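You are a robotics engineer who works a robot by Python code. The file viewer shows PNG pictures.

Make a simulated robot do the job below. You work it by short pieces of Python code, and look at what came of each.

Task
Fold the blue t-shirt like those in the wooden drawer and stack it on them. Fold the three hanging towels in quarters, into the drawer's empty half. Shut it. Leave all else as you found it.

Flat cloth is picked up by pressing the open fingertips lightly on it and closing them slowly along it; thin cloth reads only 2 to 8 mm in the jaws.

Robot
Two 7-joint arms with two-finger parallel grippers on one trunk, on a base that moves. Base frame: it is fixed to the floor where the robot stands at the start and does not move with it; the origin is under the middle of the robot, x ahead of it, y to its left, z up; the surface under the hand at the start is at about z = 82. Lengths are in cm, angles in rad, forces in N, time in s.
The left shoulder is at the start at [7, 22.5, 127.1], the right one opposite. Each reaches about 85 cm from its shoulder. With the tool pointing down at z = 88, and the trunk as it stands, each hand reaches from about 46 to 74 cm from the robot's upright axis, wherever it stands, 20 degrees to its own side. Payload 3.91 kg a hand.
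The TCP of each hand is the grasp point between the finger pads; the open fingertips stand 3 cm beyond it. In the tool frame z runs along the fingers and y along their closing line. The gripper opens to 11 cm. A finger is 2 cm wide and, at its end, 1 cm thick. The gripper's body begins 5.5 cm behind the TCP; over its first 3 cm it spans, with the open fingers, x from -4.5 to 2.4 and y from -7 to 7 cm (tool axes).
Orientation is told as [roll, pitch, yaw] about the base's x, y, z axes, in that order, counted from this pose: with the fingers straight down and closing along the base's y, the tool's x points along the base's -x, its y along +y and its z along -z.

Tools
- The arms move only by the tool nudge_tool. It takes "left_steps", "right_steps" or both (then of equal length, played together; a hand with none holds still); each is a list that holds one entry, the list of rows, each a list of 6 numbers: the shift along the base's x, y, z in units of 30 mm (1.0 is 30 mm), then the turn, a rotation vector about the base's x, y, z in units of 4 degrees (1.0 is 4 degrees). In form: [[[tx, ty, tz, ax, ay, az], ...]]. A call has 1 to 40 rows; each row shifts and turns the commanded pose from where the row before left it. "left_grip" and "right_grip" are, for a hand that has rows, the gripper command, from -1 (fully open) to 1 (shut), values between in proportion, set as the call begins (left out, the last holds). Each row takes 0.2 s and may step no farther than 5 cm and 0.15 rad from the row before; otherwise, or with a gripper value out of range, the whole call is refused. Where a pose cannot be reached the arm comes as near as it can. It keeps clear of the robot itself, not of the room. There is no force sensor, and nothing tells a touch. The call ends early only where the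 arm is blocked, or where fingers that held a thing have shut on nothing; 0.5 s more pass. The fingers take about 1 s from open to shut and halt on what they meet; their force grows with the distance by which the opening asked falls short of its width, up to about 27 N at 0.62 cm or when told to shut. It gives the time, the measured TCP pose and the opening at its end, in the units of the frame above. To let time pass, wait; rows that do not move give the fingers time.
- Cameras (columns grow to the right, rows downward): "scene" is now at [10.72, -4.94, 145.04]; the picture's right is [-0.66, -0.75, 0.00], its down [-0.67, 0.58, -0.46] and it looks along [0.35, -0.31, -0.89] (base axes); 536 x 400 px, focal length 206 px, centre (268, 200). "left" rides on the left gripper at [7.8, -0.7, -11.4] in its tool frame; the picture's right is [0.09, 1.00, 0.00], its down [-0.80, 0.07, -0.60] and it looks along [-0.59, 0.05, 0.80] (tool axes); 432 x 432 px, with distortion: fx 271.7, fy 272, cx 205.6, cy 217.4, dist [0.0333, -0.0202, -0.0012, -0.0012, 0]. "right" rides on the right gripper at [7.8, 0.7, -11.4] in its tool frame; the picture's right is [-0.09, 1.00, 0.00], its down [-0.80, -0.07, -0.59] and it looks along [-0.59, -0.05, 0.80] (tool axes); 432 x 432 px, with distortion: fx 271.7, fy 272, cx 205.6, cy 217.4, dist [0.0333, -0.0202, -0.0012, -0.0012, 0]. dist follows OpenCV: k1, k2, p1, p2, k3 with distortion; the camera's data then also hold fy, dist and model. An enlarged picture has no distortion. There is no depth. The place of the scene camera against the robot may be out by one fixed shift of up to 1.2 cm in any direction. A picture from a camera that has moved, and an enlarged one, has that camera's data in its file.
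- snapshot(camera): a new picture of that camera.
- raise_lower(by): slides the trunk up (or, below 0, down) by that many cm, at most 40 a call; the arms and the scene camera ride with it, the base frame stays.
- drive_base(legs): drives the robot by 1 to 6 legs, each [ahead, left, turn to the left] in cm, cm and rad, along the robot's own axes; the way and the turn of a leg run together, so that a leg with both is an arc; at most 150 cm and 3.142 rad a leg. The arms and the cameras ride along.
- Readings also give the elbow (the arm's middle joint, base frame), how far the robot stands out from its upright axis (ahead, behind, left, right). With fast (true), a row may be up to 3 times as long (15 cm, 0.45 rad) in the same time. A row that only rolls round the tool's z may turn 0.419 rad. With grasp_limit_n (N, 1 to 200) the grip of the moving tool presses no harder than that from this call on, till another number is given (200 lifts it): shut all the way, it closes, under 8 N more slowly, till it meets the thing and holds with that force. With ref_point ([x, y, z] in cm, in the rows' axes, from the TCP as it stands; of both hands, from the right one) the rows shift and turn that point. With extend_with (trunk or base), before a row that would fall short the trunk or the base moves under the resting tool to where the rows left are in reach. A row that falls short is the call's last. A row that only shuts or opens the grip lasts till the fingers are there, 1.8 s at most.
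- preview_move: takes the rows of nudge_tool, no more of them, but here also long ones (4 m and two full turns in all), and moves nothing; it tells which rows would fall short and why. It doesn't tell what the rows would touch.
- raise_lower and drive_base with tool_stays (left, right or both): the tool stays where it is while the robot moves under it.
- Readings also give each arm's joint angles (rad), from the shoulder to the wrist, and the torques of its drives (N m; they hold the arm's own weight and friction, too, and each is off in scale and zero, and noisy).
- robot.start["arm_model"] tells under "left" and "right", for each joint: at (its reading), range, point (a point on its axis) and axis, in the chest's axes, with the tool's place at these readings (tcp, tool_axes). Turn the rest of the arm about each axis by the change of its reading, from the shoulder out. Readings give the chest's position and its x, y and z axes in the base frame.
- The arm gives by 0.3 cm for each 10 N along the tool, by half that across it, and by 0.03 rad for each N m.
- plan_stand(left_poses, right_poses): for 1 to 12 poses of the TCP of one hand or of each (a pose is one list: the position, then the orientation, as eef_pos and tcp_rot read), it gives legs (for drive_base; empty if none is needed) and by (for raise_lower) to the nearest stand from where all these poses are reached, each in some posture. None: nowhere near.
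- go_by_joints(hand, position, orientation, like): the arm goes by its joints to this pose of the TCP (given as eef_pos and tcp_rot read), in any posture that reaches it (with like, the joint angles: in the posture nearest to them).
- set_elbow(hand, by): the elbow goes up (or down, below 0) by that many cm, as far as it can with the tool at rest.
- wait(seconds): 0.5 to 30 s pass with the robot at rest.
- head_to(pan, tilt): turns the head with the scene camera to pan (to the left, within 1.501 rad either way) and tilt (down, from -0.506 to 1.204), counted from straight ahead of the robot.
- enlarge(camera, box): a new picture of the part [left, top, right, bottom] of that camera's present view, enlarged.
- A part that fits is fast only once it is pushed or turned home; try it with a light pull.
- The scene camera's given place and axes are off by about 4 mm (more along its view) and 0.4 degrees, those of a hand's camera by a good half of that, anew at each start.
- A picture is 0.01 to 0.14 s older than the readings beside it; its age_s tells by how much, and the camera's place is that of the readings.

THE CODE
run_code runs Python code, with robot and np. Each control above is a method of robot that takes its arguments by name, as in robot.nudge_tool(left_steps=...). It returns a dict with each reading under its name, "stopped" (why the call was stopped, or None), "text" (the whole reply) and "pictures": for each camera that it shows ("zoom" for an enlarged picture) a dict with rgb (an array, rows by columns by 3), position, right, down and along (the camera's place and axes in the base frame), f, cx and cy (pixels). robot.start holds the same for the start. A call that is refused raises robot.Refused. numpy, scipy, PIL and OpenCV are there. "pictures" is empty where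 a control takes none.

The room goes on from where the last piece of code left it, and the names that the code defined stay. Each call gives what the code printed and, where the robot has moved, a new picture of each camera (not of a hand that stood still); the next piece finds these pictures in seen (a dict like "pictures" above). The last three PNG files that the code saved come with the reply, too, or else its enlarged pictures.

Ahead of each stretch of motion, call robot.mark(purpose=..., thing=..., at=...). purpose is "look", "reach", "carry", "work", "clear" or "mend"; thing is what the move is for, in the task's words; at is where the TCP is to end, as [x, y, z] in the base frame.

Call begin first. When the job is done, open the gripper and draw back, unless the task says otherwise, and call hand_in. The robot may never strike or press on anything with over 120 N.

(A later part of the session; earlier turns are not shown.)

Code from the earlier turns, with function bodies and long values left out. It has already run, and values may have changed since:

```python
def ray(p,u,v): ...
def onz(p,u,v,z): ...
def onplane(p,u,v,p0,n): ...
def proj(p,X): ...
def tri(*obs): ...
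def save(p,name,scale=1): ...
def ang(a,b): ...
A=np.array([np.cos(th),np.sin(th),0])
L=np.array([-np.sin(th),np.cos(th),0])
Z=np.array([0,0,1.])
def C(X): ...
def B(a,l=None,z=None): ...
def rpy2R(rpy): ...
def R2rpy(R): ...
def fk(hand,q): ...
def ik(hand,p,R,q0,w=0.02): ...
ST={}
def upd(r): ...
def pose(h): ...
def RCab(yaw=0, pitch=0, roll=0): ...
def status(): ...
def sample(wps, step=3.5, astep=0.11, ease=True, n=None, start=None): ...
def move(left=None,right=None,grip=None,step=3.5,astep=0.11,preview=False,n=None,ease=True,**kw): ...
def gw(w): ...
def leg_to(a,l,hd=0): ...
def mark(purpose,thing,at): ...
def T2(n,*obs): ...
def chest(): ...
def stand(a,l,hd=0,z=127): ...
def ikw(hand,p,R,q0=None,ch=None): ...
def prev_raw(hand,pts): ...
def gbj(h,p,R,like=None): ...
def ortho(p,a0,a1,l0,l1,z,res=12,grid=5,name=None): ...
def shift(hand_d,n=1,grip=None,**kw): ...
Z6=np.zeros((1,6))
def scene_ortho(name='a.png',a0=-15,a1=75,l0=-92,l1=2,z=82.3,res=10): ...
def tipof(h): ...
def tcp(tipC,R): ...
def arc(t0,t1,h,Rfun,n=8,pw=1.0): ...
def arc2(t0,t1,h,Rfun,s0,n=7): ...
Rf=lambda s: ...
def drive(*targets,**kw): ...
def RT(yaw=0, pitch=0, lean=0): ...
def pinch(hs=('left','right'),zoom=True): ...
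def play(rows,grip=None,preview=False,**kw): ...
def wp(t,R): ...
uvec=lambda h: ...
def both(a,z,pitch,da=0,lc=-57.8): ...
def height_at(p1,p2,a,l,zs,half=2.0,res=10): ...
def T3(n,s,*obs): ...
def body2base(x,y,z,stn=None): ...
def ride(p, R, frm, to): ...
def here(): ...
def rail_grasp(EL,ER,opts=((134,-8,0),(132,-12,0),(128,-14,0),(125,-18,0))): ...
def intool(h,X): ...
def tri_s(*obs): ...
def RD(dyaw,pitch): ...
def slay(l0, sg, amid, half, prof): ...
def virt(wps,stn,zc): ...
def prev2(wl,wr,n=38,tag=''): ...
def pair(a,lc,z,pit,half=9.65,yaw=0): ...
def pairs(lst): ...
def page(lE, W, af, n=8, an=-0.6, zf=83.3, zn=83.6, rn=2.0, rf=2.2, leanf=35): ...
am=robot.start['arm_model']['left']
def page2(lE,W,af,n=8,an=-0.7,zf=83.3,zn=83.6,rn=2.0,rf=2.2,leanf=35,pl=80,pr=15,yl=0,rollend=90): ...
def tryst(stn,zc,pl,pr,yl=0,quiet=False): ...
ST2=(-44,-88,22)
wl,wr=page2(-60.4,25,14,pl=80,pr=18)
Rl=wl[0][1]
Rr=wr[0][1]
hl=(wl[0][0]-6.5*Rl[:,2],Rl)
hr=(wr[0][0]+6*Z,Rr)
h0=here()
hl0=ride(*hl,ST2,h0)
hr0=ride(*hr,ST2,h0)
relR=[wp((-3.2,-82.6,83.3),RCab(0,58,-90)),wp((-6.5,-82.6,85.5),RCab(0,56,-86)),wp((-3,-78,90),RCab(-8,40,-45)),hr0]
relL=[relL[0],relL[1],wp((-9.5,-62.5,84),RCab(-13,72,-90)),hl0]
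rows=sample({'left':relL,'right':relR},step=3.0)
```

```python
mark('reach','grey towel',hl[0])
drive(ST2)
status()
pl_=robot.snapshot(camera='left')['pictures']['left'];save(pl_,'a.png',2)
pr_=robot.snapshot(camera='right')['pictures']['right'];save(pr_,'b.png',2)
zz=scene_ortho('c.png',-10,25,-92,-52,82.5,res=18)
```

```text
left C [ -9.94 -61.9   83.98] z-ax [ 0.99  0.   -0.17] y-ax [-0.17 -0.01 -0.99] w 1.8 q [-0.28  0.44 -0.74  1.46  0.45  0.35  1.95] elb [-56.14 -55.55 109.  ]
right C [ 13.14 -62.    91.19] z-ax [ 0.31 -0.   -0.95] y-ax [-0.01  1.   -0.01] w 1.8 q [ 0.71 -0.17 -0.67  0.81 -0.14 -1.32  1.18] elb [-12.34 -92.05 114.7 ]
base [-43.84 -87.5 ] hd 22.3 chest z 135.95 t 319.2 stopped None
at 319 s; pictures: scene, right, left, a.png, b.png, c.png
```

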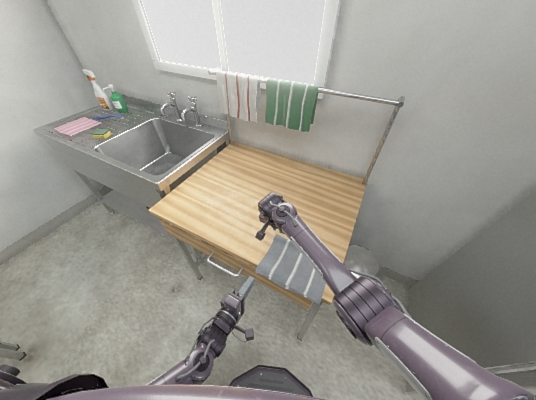

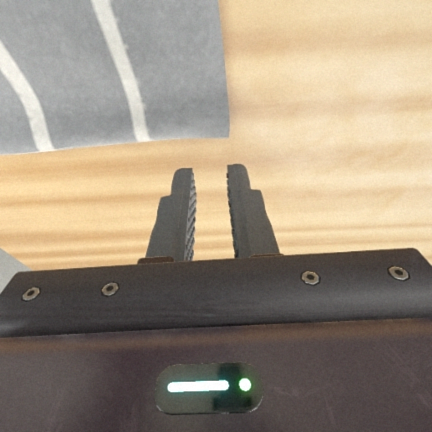

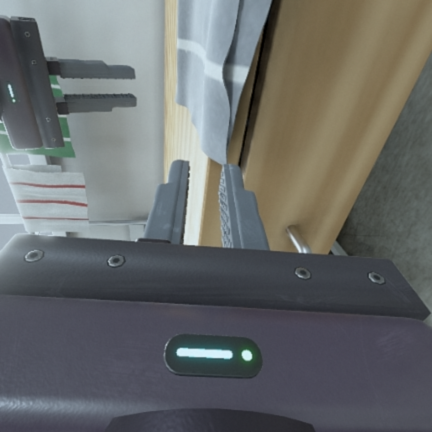

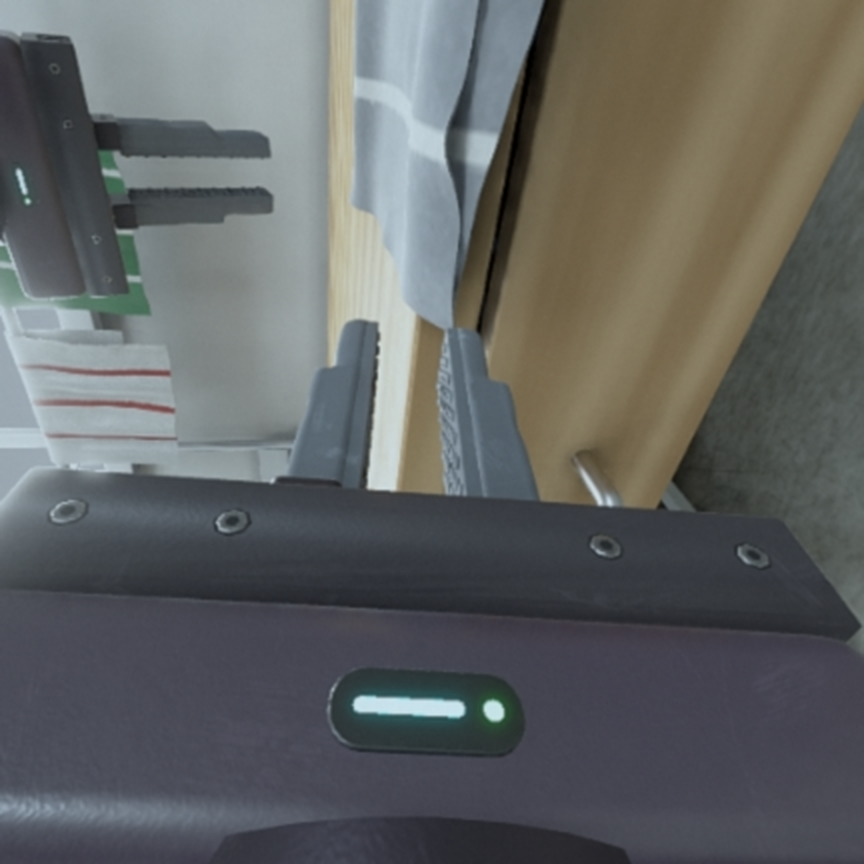

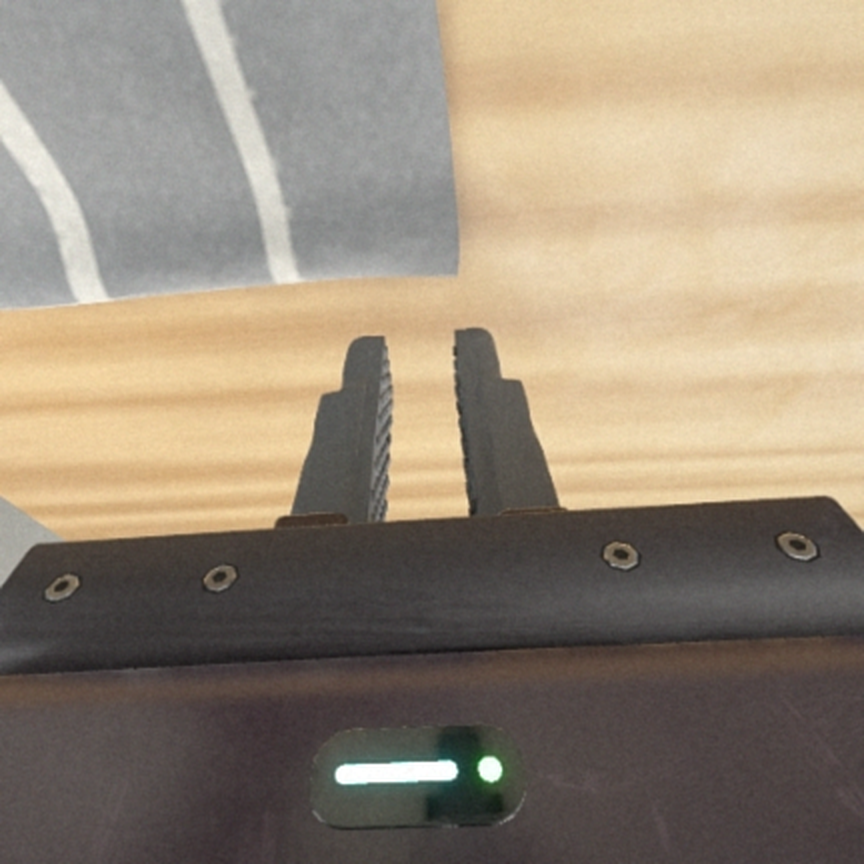

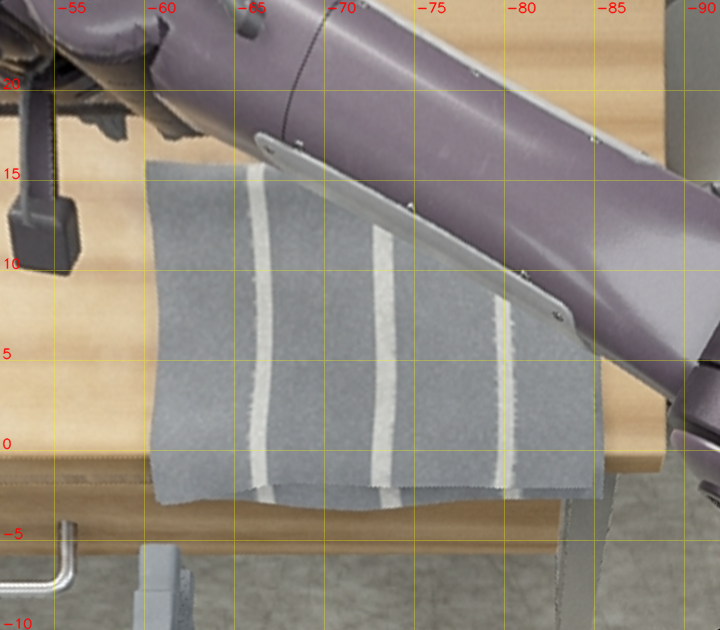

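```python
def sc(a,l,z=82.5):
    u,v=proj(zz,[B(a,l,z)])[0];return (zz,u,v,1)
print('far-left',tri_s((pr_,459,273,2),(pl_,352,207,2)),tri_s((pr_,459,273,2),(pl_,352,207,2),sc(16.1,-60.1)))
print('near-left',tri_s((pl_,447,328,2),sc(-3,-60.7)))
print('stripe top edge',tri_s((pl_,447,146,2),sc(-2.0,-66.4)),'bottom',tri_s((pl_,495,146,2),sc(-2.9,-66.8)))
print(C(onz(pr_,459/2,273/2,82.8)))
ortho(pr_,5,20,-75,-55,82.7,res=30,name='a.png')
a=robot.enlarge(camera='left',box=[150,20,290,200])['pictures']['zoom'];save(a,'b.png',1.5)
```

```text
far-left (array([ 15.19, -60.16,  83.4 ]), array([0.1, 0.1])) (array([ 15.41, -60.2 ,  83.34]), array([0.11, 0.2 , 0.2 ]))
near-left (array([ -2.47, -60.41,  81.17]), array([0.08, 0.08]))
stripe top edge (array([ -1.75, -66.41,  81.89]), array([0.13, 0.13])) bottom (array([ -2.09, -66.55,  80.39]), array([0.16, 0.16]))
[ 15.71 -60.21  82.8 ]
at 319 s; pictures: a.png, b.png
```

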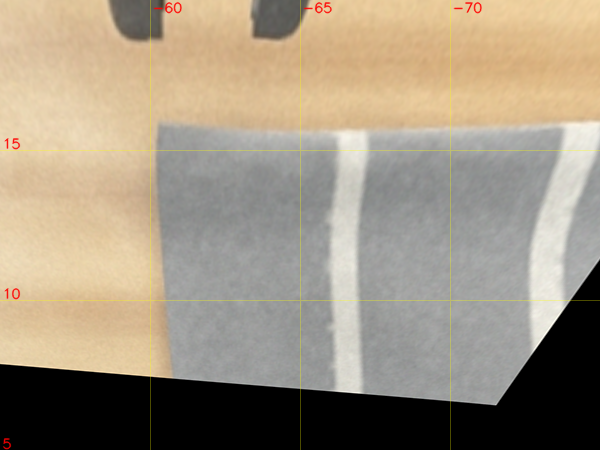

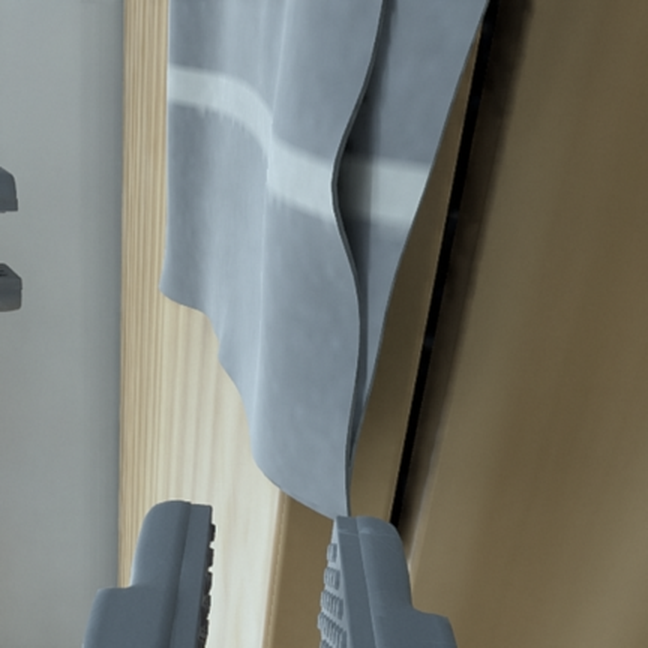

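```python
def flip(n0,n1,f0,f1,n=8,pl=80,pr=10,lean0=-2,lean1=35,kn=0.8,kf=0.75,s0=0,s1=1):
    n0,n1,f0,f1=[np.array(x,float) for x in(n0,n1,f0,f1)];wl=[];wr=[]
    for s in np.linspace(s0,s1,n+1):
        f=(1-np.cos(np.pi*s))/2;hh=np.sin(np.pi*s)
        t=n0+(n1-n0)*f;t[2]+=kn*abs(n1[1]-n0[1])/2*hh;wl.append(wp(t,RCab(0,pl,-90+180*s)))
        t=f0+(f1-f0)*f;t[2]+=kf*abs(f1[1]-f0[1])/2*hh;wr.append(wp(t,RT(0,pr,lean0+(lean1-lean0)*s)))
    return wl,wr
for pr in (0,5,10,15):
    wl,wr=flip((-0.75,-62.1,82.2),(-0.75,-83,83.6),(13.4,-62.85,82.2),(13.4,-82,83.3),pr=pr)
    g=[wp((13.4,-61.25,84),RT(0,pr,-2)),wp((13.4,-61.25,82.2),RT(0,pr,-2))]
    prev2([wp((-4,-62.1,82.6),RCab(0,80,-90)),wl[0]]+wl,g+wr,tag=str(pr))
```

```text
0 26 right hand would fall short: row 2, 3 (row 2: the arm would meet the robot's body; short by 2.0 cm and 0.14 rad
5 26 right hand would fall short: row 1, 2 (row 1: the arm would meet the robot's body; short by 0.3 cm and 0.017 rad
10 25 right hand would fall short: row 1 (row 1: the arm would meet the robot's body; short by 1.3 cm and 0.035 rad
15 25 every row is in reach
at 319 s; pictures: scene
```

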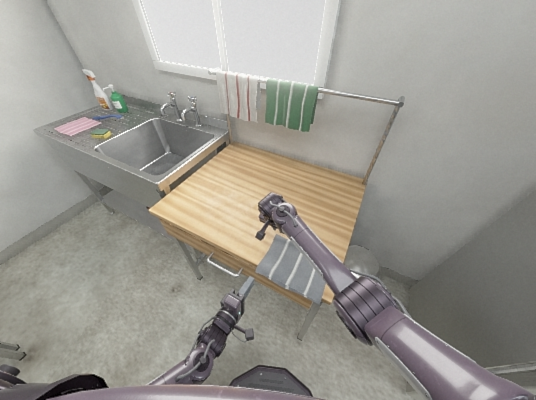

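```python
Rl=RCab(0,80,-90);Rr=RT(0,15,-2)
gl=[wp((-6.2,-62.1,82.8),Rl),wp((-4.6,-62.1,82.35),Rl),wp((-0.75,-62.1,82.0),Rl)]
gr=[wp((13.6,-61.4,85.8),RT(0,17,-1)),wp((13.4,-61.25,83.8),Rr),wp((13.4,-61.25,82.3),Rr)]
rows=sample({'left':gl,'right':gr},step=1.0)
t=play(rows,preview=True)['text'];print(len(rows['left']),t)
if 'every row' in t:
    mark('reach','grey towel',gl[-1][0])
    play(rows,grip={'left':gw(4.4),'right':gw(3.7)})
    status();print(tipof('left'),tipof('right'))
    a=robot.enlarge(camera='left',box=[110,80,310,280])['pictures']['zoom'];save(a,'a.png',1.5)
    a=robot.enlarge(camera='right',box=[110,80,310,280])['pictures']['zoom'];save(a,'b.png',1.5)
```

```text
right hand would fall short: row 5, 8 (row 5: the arm would meet the robot's body; short by 0.6 cm and 0.017 rad; the last pose is in reach with the trunk moved by -15.0 cm; with extend_with the robot looks for a place from which the rows are in reach)
10 right hand would fall short: row 5, 8 (row 5: the arm would meet the robot's body; short by 0.6 cm and 0.017 rad; the last pose is in reach with the trunk moved by -15.0 cm; with extend_with the robot looks for a place from which the rows are in reach)
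at 319 s; pictures: scene
```

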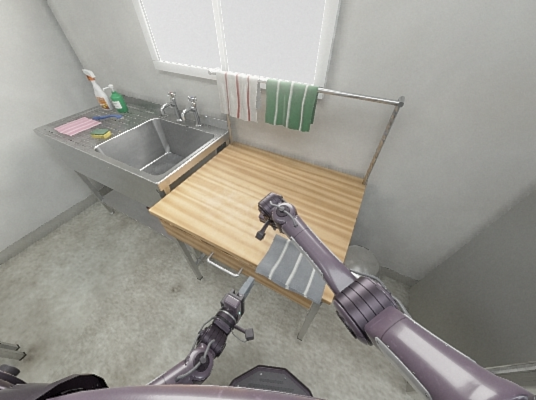

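```python
for pr in (18,20,22,25):
    Rr=RT(0,pr,-2)
    gr=[wp((13.6,-61.4,85.8),RT(0,pr,-1)),wp((13.4,-61.25,83.8),Rr),wp((13.4,-61.25,82.35),Rr)]
    rows=sample({'left':gl,'right':gr},step=1.0)
    t=play(rows,preview=True)['text'];print(pr,len(rows['left']),t[:120])
    wl,wr=flip((-0.75,-62.1,82.2),(-0.75,-83,83.6),(13.4,-62.85,82.2),(13.4,-82,83.3),pr=pr)
    prev2(gl+wl,gr+wr,tag=str(pr))
```

```text
right hand would fall short: row 6 (row 6: the arm would meet the robot's body; short by 0.5 cm and 0.0 rad; the last pose is in reach with the trunk moved by -10.0 cm; with extend_with the robot looks for a place from which the rows are in reach)
18 10 right hand would fall short: row 6 (row 6: the arm would meet the robot's body; short by 0.5 cm and 0.0 rad; the last po
18 25 right hand would fall short: row 2 (row 2: the arm would meet the robot's body; short by 1.7 cm and 0.0 rad
every row is in reach
20 10 every row is in reach
20 25 every row is in reach
every row is in reach
22 10 every row is in reach
22 25 every row is in reach
every row is in reach
25 11 every row is in reach
25 25 every row is in reach
at 319 s; pictures: scene
```

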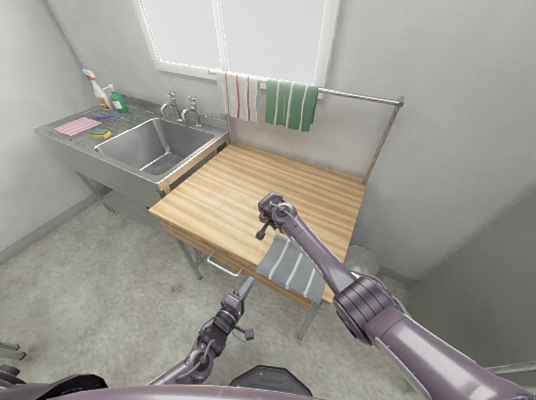

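```python
pr=21;Rr=RT(0,pr,-2)
gr=[wp((13.7,-61.4,85.8),RT(0,pr,-1)),wp((13.7,-61.25,83.8),Rr),wp((13.7,-61.25,82.35),Rr)]
rows=sample({'left':gl,'right':gr},step=1.0)
t=play(rows,preview=True)['text']
if 'every row' in t:
    mark('reach','grey towel',gl[-1][0])
    play(rows,grip={'left':gw(4.4),'right':gw(3.7)})
    status();print(tipof('left'),tipof('right'))
    a=robot.enlarge(camera='left',box=[110,80,310,280])['pictures']['zoom'];save(a,'a.png',1.5)
    a=robot.enlarge(camera='right',box=[110,80,310,280])['pictures']['zoom'];save(a,'b.png',1.5)
```

```text
every row is in reach
left C [ -3.67 -62.1   82.5 ] z-ax [ 0.99  0.   -0.17] y-ax [-0.17 -0.   -0.99] w 4.39 q [-0.12  0.32 -0.74  1.27  0.38  0.34  1.93] elb [-50.84 -57.21 107.1 ]
right C [ 12.63 -61.04  85.35] z-ax [ 0.36 -0.04 -0.93] y-ax [ 0.01  1.   -0.04] w 3.71 q [ 0.84 -0.27 -0.86  0.41 -0.21 -1.06  1.39] elb [-11.99 -88.34 117.9 ]
base [-43.84 -87.5 ] hd 22.3 chest z 135.93 t 322.1 stopped None
[ -0.72 -62.09  81.98] [ 13.71 -61.15  82.55]
at 322 s; pictures: scene, right, left, a.png, b.png
```

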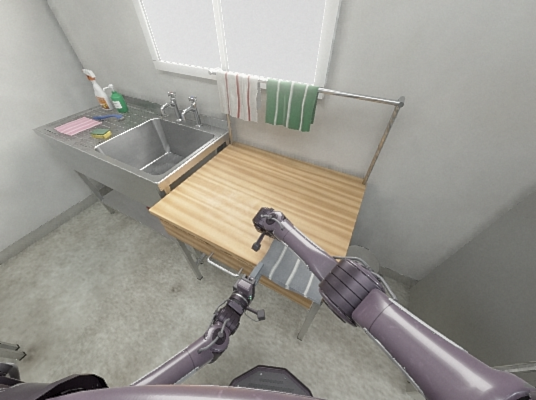

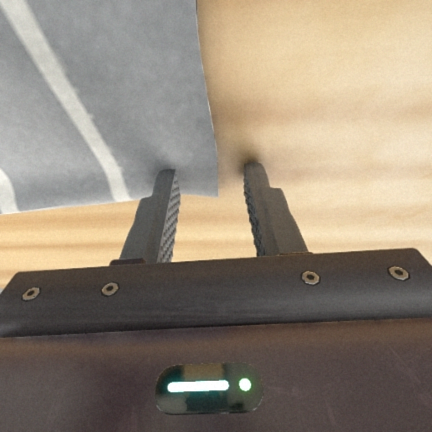

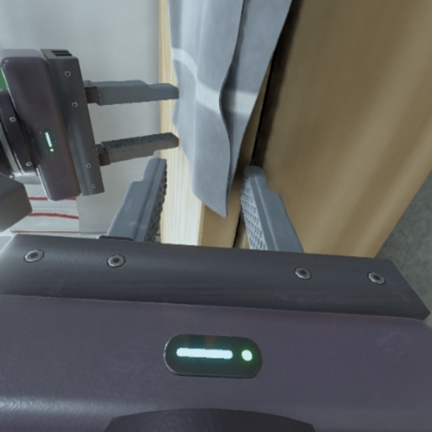

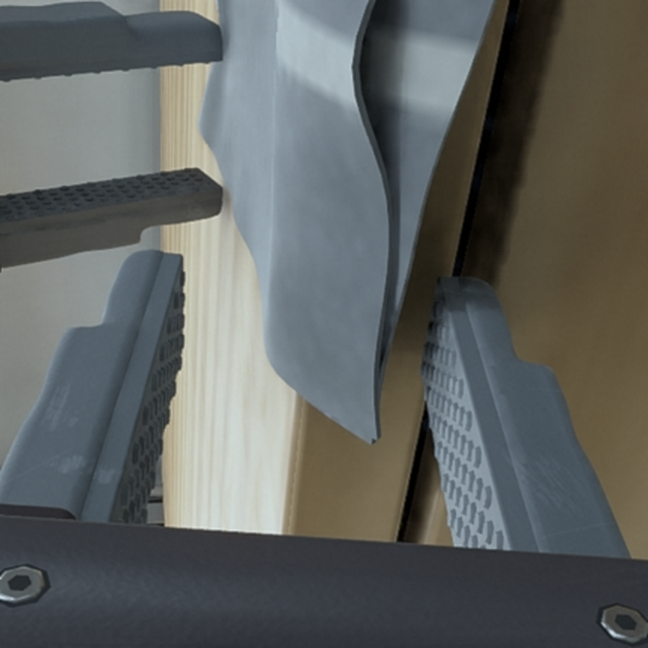

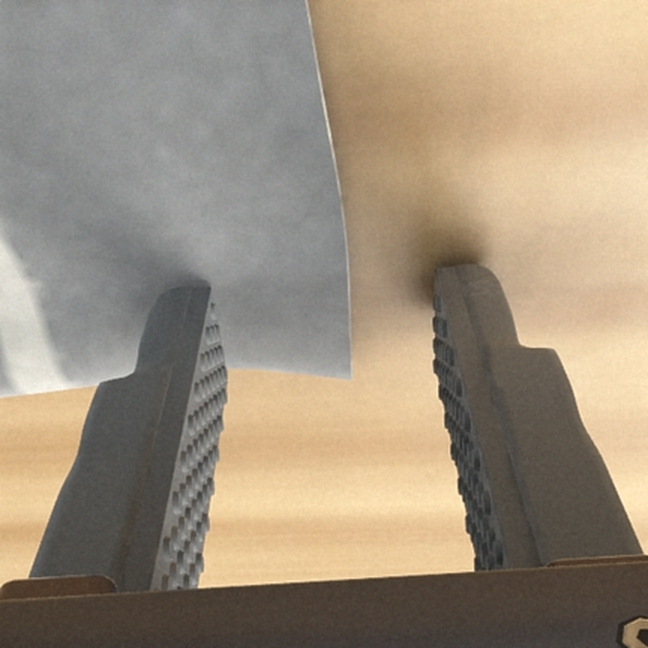

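```python
def sync_pinch(dl=-1.5,dz=-0.1):
    d=np.concatenate([(dl*L+dz*Z)/3/4,[0,0,0]])
    rr=np.vstack([np.zeros(6),d,d,d,d,np.zeros(6),np.zeros(6)])
    play({'left':np.zeros_like(rr),'right':rr},grip={'left':1,'right':1},grasp_limit_n=7.5)
    status();print(tipof('left'),tipof('right'))
    a=robot.enlarge(camera='left',box=[110,60,310,260])['pictures']['zoom'];save(a,'a.png',1.5)
    a=robot.enlarge(camera='right',box=[110,60,310,260])['pictures']['zoom'];save(a,'b.png',1.5)
mark('work','grey towel',pose('right')[0]-1.5*L)
sync_pinch()
```

```text
left C [ -3.65 -62.07  82.67] z-ax [ 0.99 -0.   -0.17] y-ax [-0.17 -0.   -0.99] w 0.34 q [-0.12  0.32 -0.74  1.27  0.37  0.34  1.93] elb [-50.8  -57.12 107.1 ]
right C [ 12.53 -62.47  85.42] z-ax [ 0.36 -0.03 -0.93] y-ax [ 0.    1.   -0.03] w 0.24 q [ 0.78 -0.18 -0.86  0.58 -0.25 -1.12  1.41] elb [-11.69 -90.93 116.  ]
base [-43.84 -87.5 ] hd 22.4 chest z 135.94 t 326.3 stopped None
[ -0.69 -62.07  82.16] [ 13.61 -62.56  82.62]
at 326 s; pictures: scene, right, left, a.png, b.png
```

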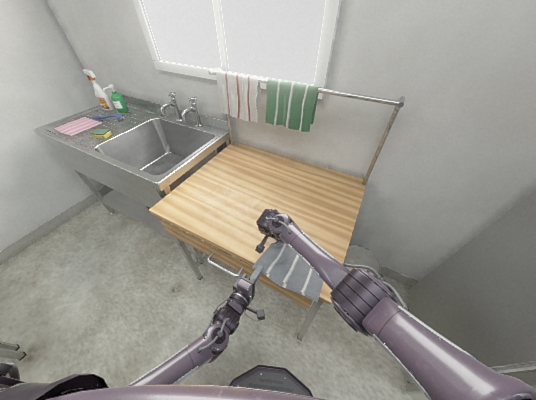

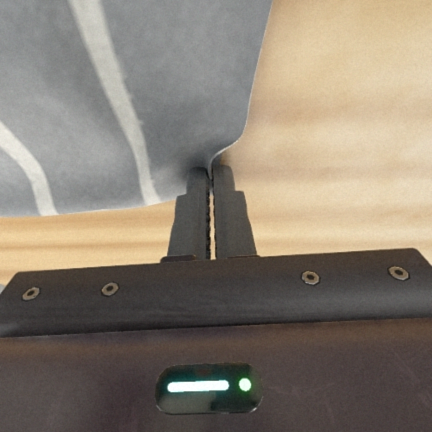

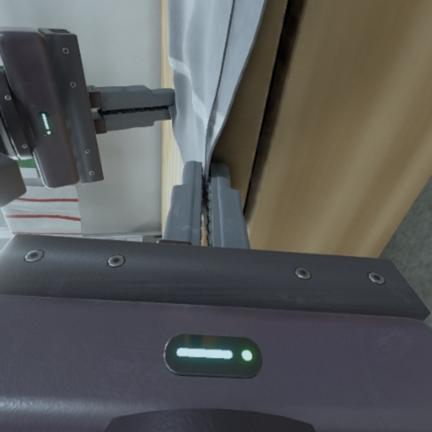

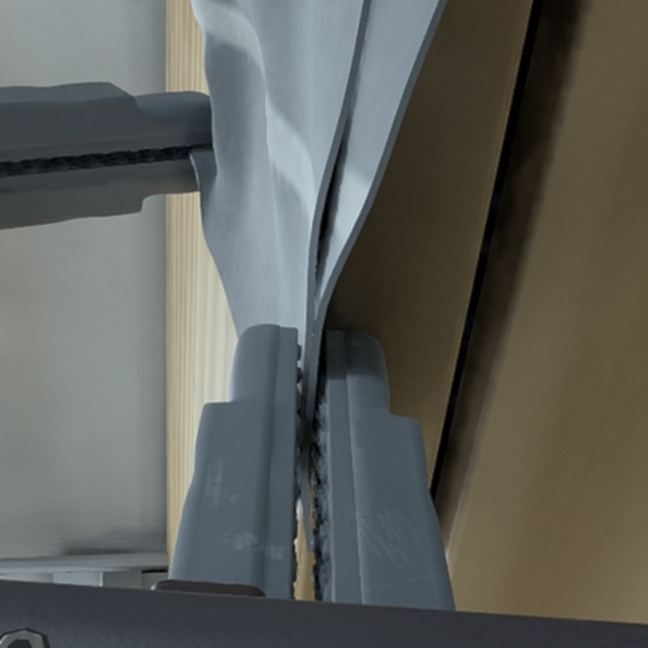

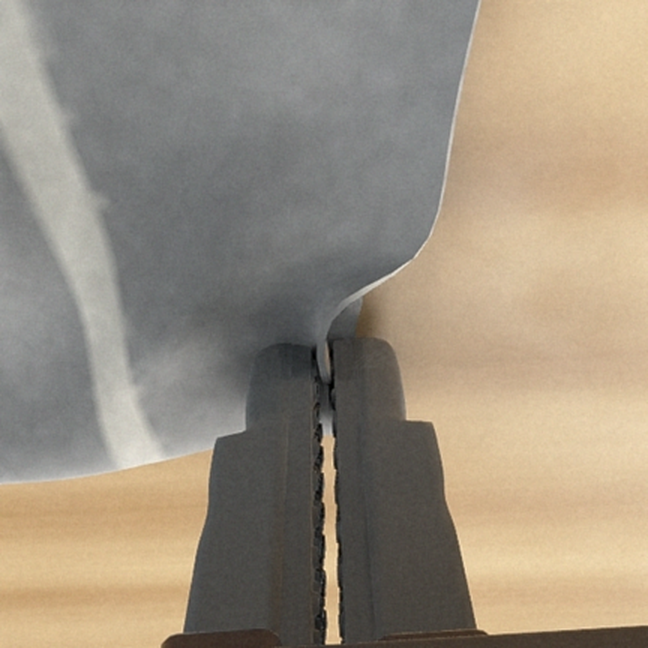

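```python
zz=scene_ortho('a.png',-10,25,-92,-52,82.5,res=18)
wl,wr=flip(tipof('left'),(-0.75,-83,83.6),tipof('right'),(13.6,-82,83.3),pr=21)
rows=sample({'left':wl[1:],'right':wr[1:]},step=2.0,astep=0.13)
print(len(rows['left']),play(rows,preview=True)['text'])
```

```text
every row is in reach
28 every row is in reach
at 326 s; pictures: scene, a.png
```

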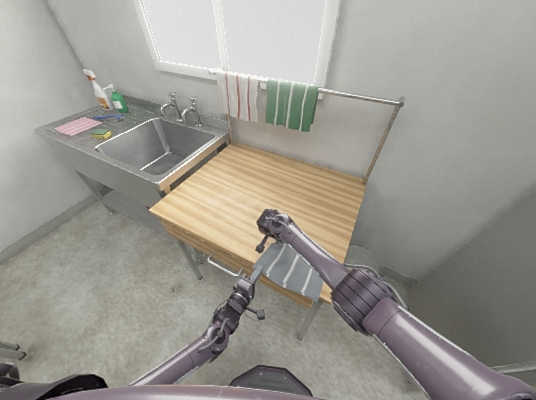

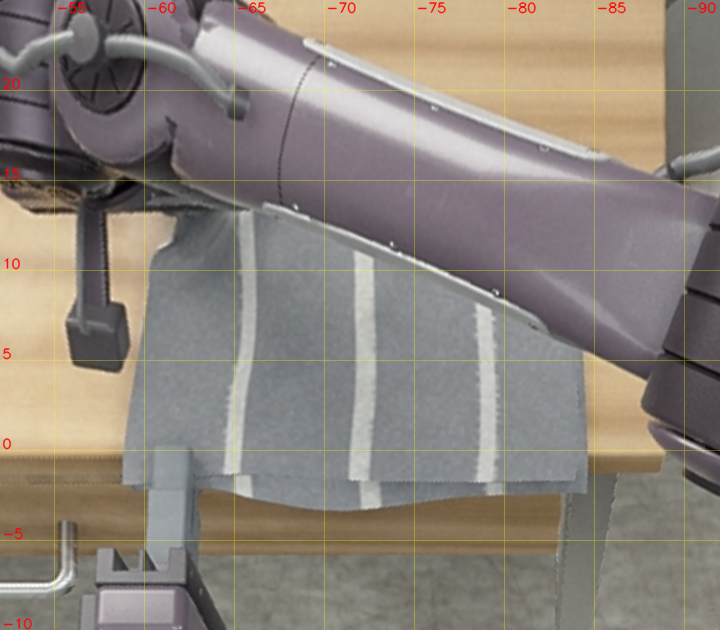

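```python
n0=tipof('left');f0=tipof('right')
n1=(-0.75,-80.8,84.0);f1=(13.6,-80.8,83.9)
wl,wr=flip(n0,n1,f0,f1,pr=21)
rows=sample({'left':wl[1:],'right':wr[1:]},step=2.0,astep=0.13)
rows={h:np.vstack([np.zeros((2,6)),rows[h]]) for h in rows}
t=play(rows,preview=True)['text']
if 'every row' in t:
    mark('work','grey towel',wl[-1][0])
    play(rows,grip={'left':1,'right':1},grasp_limit_n=200)
    status();print(tipof('left'),tipof('right'))
    zz=scene_ortho('a.png',-10,25,-92,-52,83,res=18)
```

```text
every row is in reach
left C [ -3.72 -80.92  84.35] z-ax [ 0.99  0.   -0.17] y-ax [ 0.17 -0.    0.99] w 0.27 q [ 0.18  0.08 -1.59  1.04  1.07 -0.06 -0.93] elb [-41.07 -61.36 106.4 ]
right C [ 12.62 -82.58  85.97] z-ax [ 0.36  0.53 -0.77] y-ax [-0.    0.82  0.57] w 0.17 q [ 0.05  0.32 -0.17  1.47 -0.65 -0.61  1.4 ] elb [ -22.14 -112.64  107.6 ]
base [-43.84 -87.5 ] hd 22.3 chest z 135.99 t 333.4 stopped None
[ -0.76 -80.91  83.85] [ 13.69 -80.98  83.67]
at 333 s; pictures: scene, right, left, a.png
```

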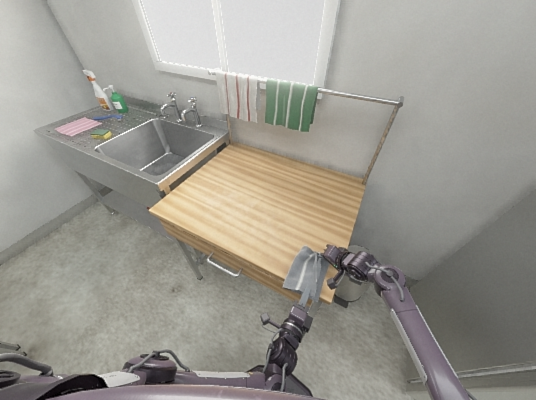

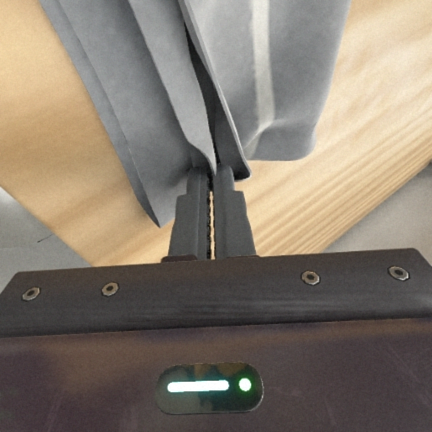

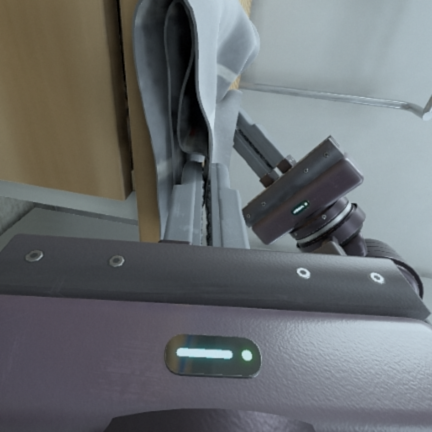

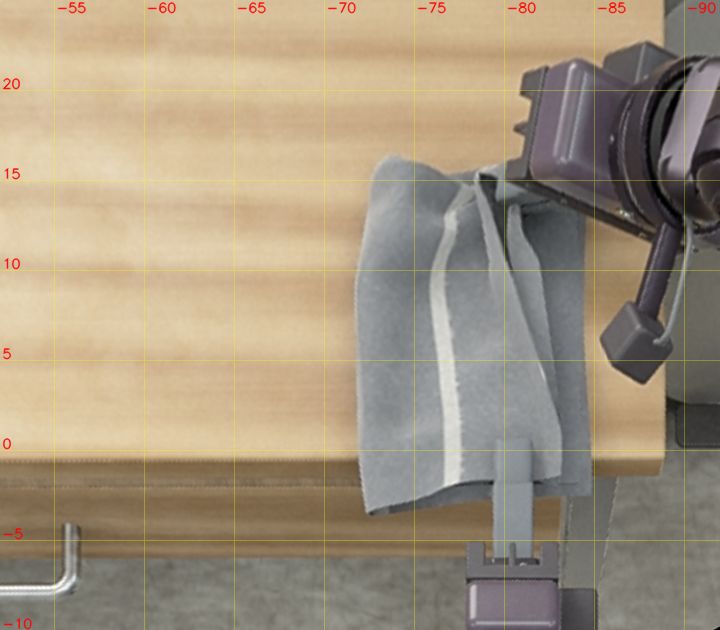

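```python
pl_=robot.snapshot(camera='left')['pictures']['left']
a=robot.enlarge(camera='left',box=[90,0,330,240])['pictures']['zoom'];save(a,'a.png',2)
pr_=robot.snapshot(camera='right')['pictures']['right'];save(pr_,'b.png',2)
z2=robot.enlarge(camera='scene',box=[275,235,355,315])['pictures']['zoom'];save(z2,'c.png',1.5);print(z2['rgb'].shape)
```

```text
(400, 536, 3)
at 333 s; pictures: a.png, b.png, c.png
```

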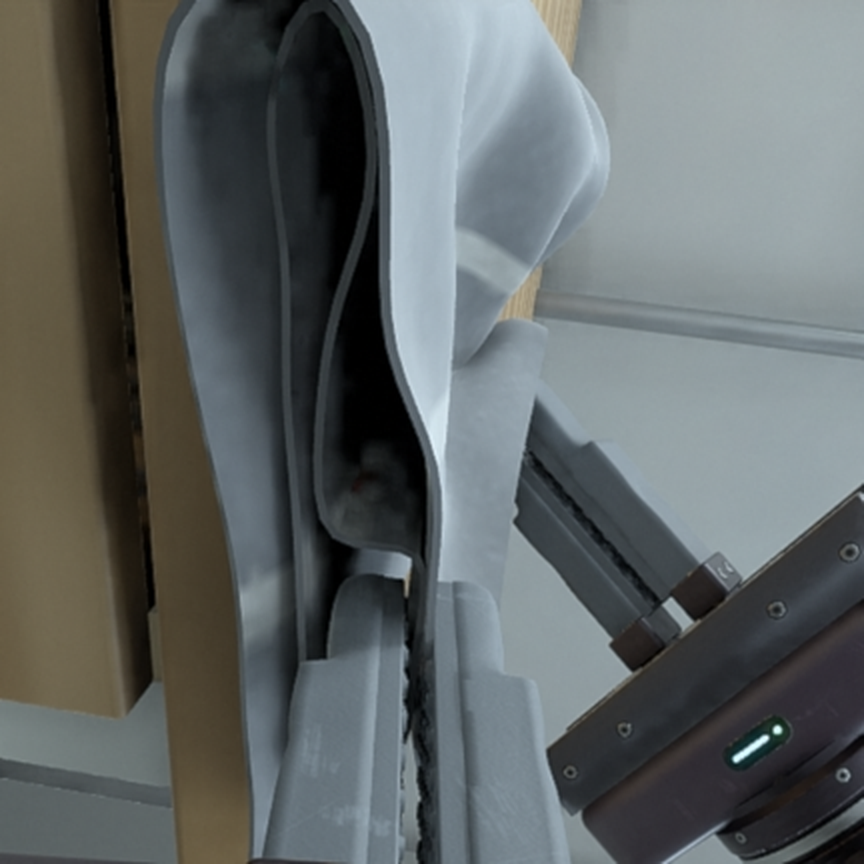

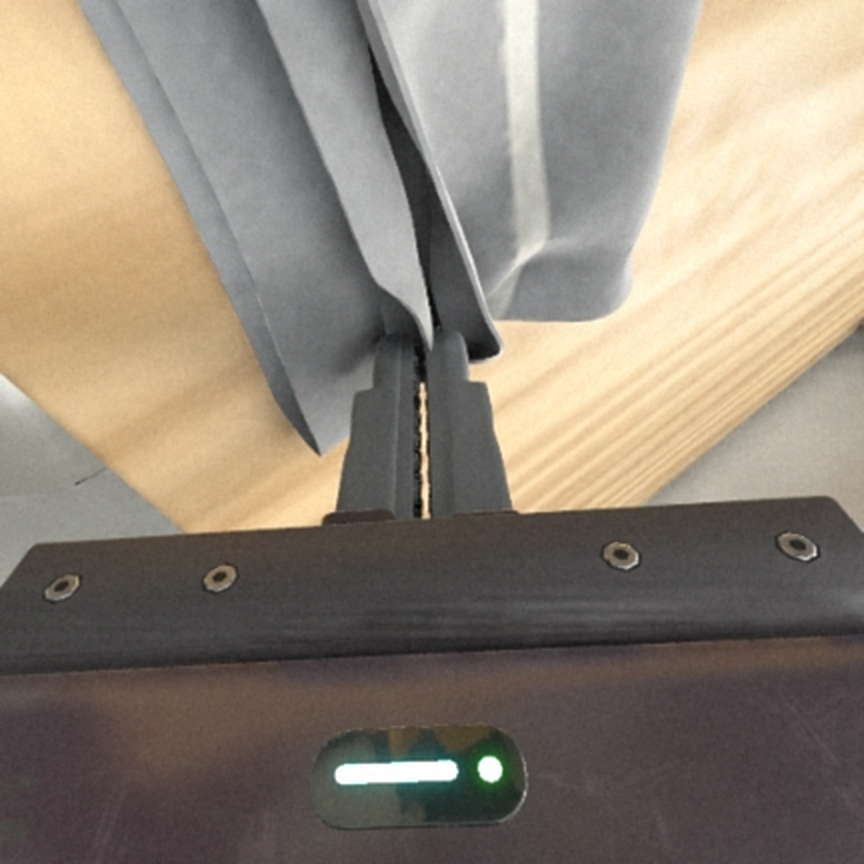

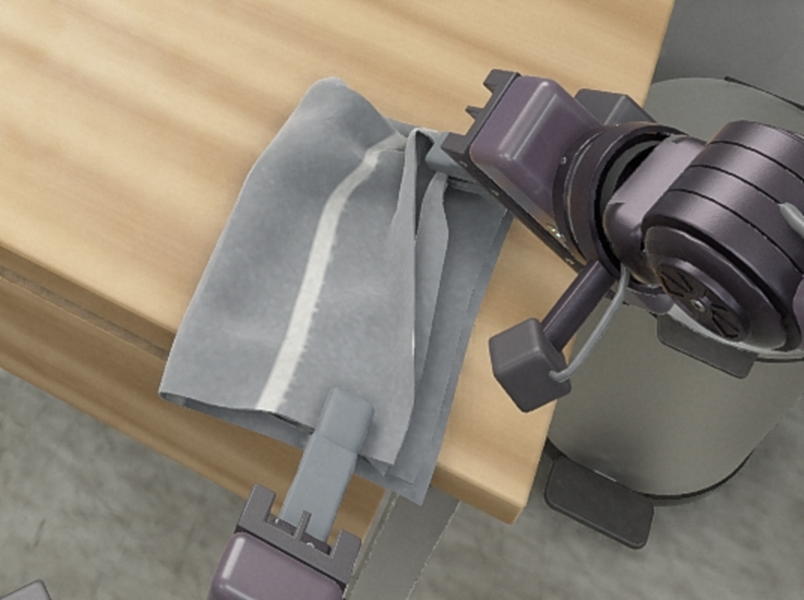

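```python
gl=[wp((-0.75,-82.1,83.8),RCab(0,80,90))];gr=[wp((13.9,-84.0,83.9),RT(0,18,52))]
rows=sample({'left':gl,'right':gr},step=0.8,astep=0.08)
t=play(rows,preview=True)['text']
if 'every row' in t:
    mark('work','grey towel',gr[-1][0])
    play(rows)
    print(tipof('left'),tipof('right'),ST['left_width'],ST['right_width'])
    zz=scene_ortho('a.png',-10,25,-92,-52,83,res=18)
    a=robot.enlarge(camera='left',box=[90,0,330,240])['pictures']['zoom'];save(a,'b.png',1.5)
    pr_=robot.snapshot(camera='right')['pictures']['right'];save(pr_,'c.png',2)
```

```text
every row is in reach
[ -0.81 -82.    83.82] [ 13.88 -83.97  83.94] 0.27 0.17
at 336 s; pictures: scene, right, left, a.png, b.png, c.png
```

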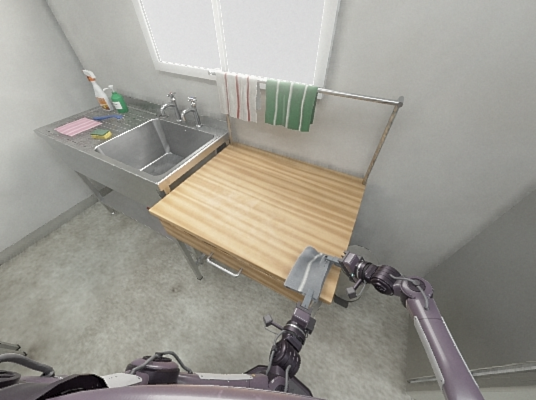

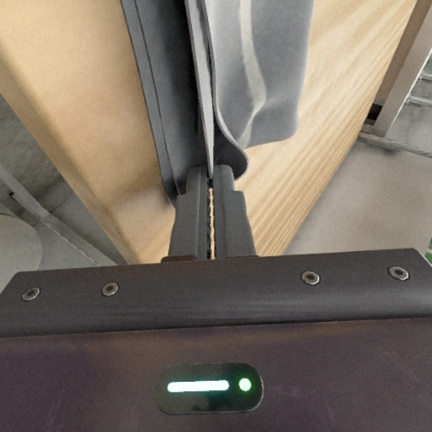

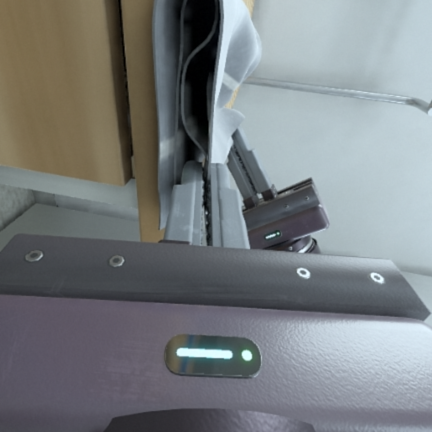

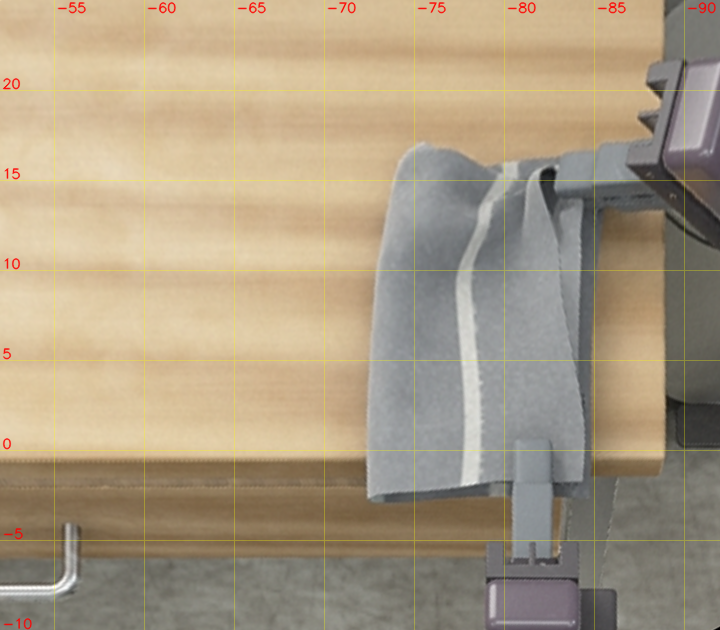

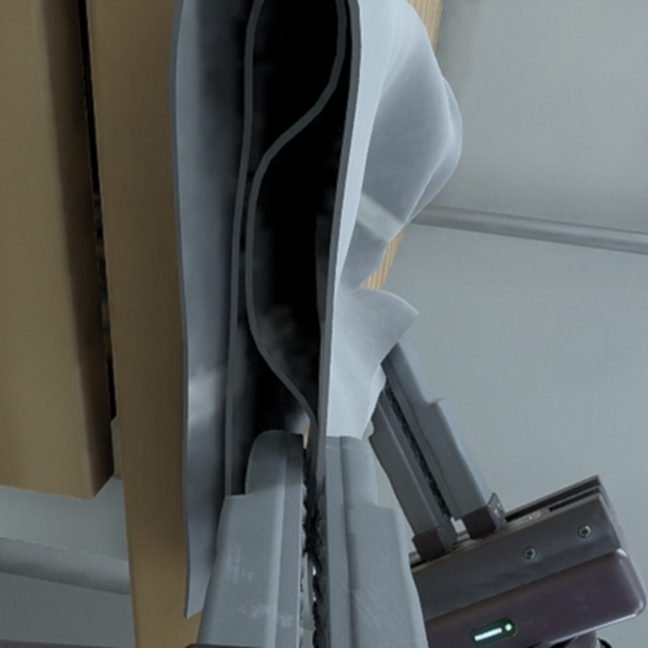

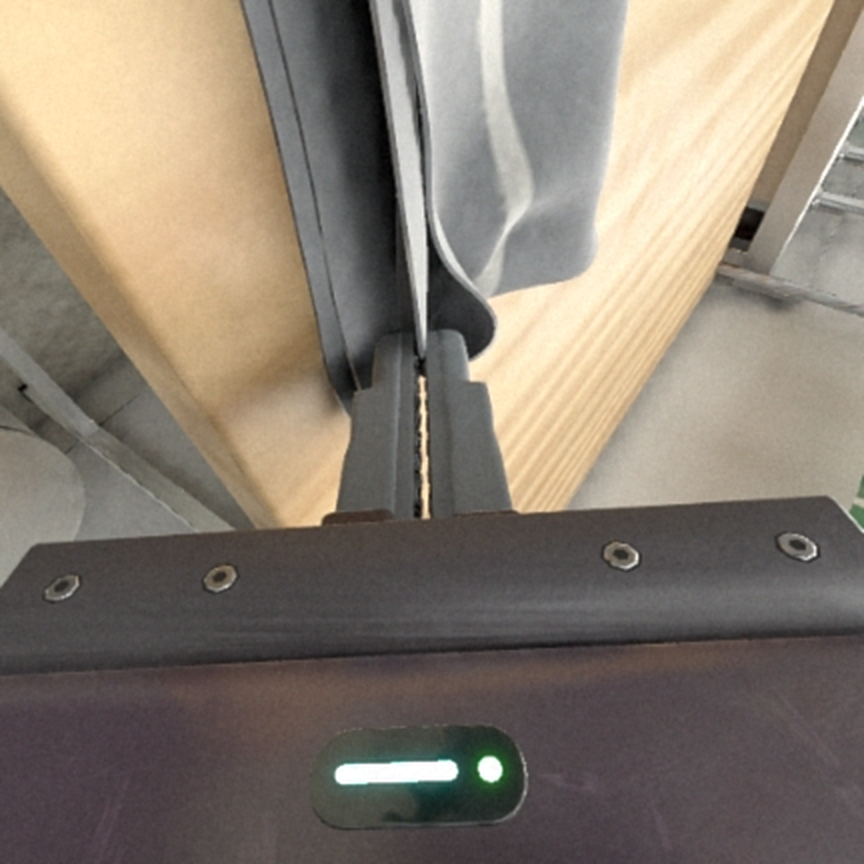

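```python
gl=[wp((-3.5,-82.0,83.9),RCab(0,80,90)),wp((-7.5,-81.5,84.6),RCab(0,76,84))]
gr=[wp((13.9,-86.3,84.5),RT(0,18,52)),wp((13.5,-87.5,88.5),RT(0,18,44))]
rows=sample({'left':gl,'right':gr},step=1.6,astep=0.08)
t=play(rows,preview=True)['text']
if 'every row' in t:
    mark('clear','grey towel',gr[-1][0])
    play({'left':Z6,'right':Z6},grip={'left':gw(1.4),'right':gw(1.3)})
    play(rows)
    zz=scene_ortho('a.png',-10,25,-92,-52,83,res=18)
    pl_=robot.snapshot(camera='left')['pictures']['left'];save(pl_,'b.png',2)
    pr_=robot.snapshot(camera='right')['pictures']['right'];save(pr_,'c.png',2)
```

```text
every row is in reach
at 338 s; pictures: scene, right, left, a.png, b.png, c.png
```

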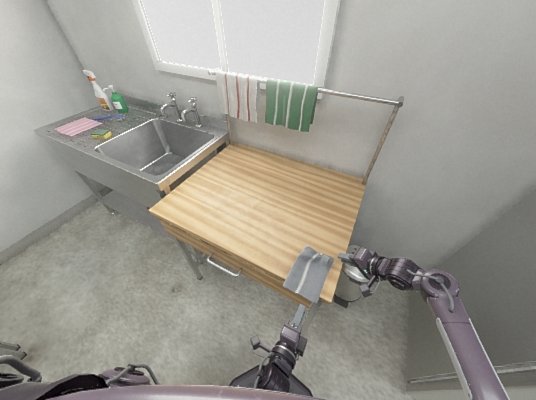

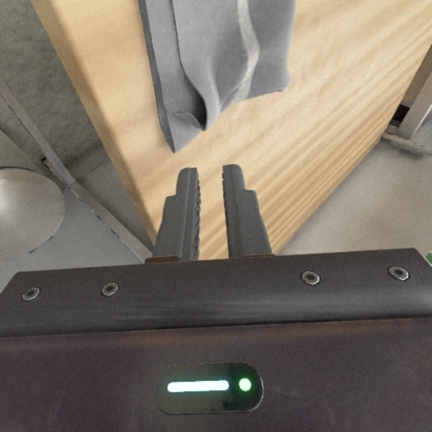

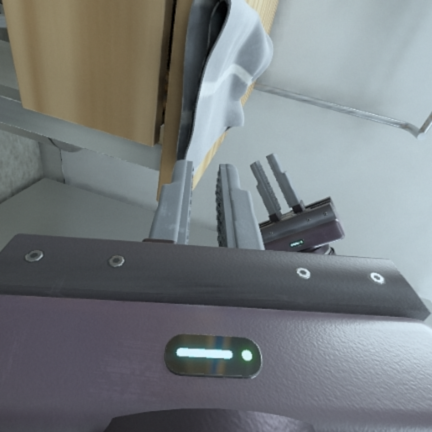

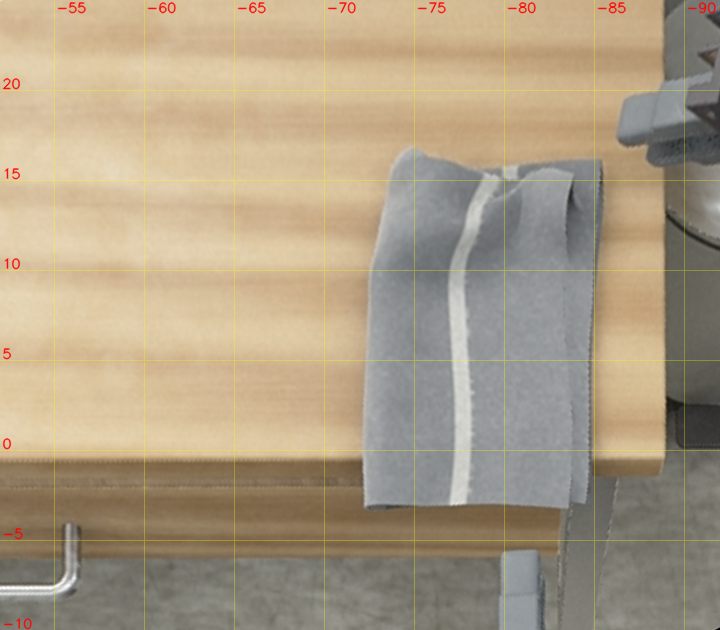

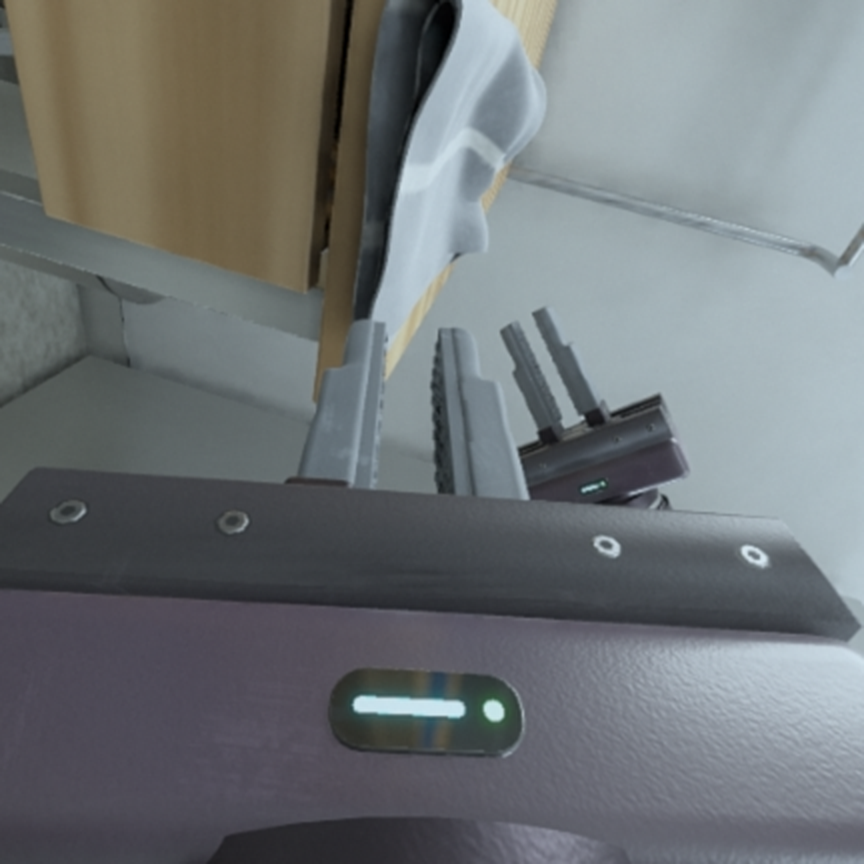

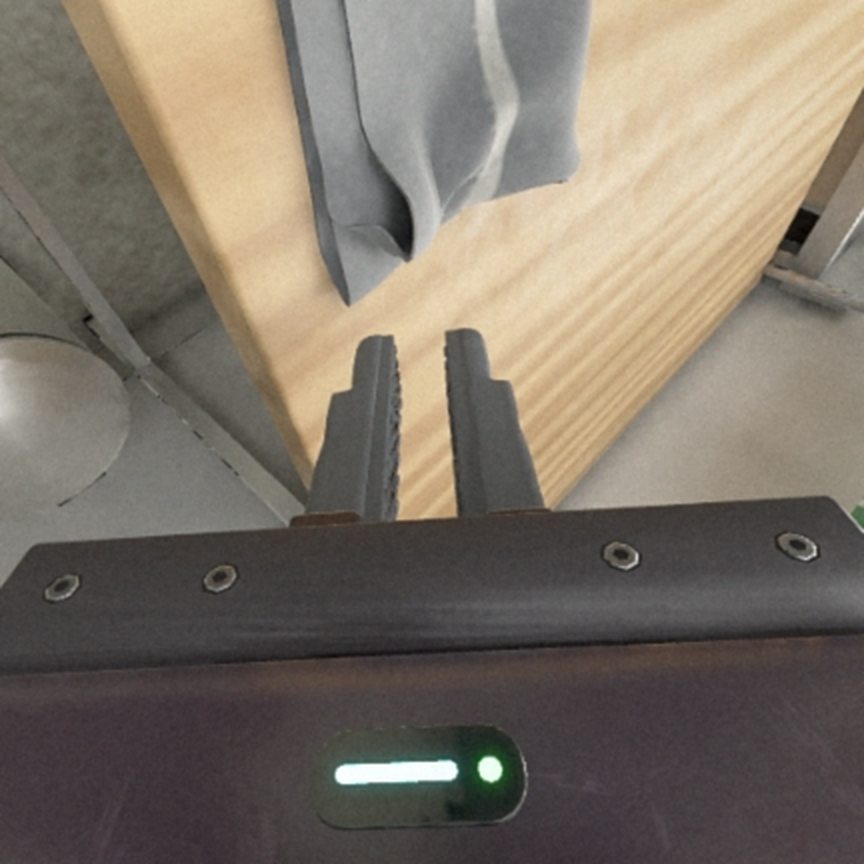

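```python
print(tri_s((pl_,545,100,2),sc(16.7,-75,83)),tri_s((pl_,545,100,2),(pr_,578,160,2)))
print(tri_s((pl_,488,245,2),(pr_,437,235,2)))
for l in(-74,-75,-76):
    print(C(onplane(pl_,545/2,100/2,B(13.5,0,0),A)) if l==-74 else '')
```

```text
(array([ 14.95, -75.33,  85.66]), array([0.11, 0.11])) (array([ 13.95, -75.3 ,  85.84]), array([0.2, 0.2]))
(array([ 13.3 , -83.12,  85.11]), array([0.36, 0.36]))
[ 13.5  -75.37  85.68]


at 338 s; pictures: none, as the robot has not moved
```

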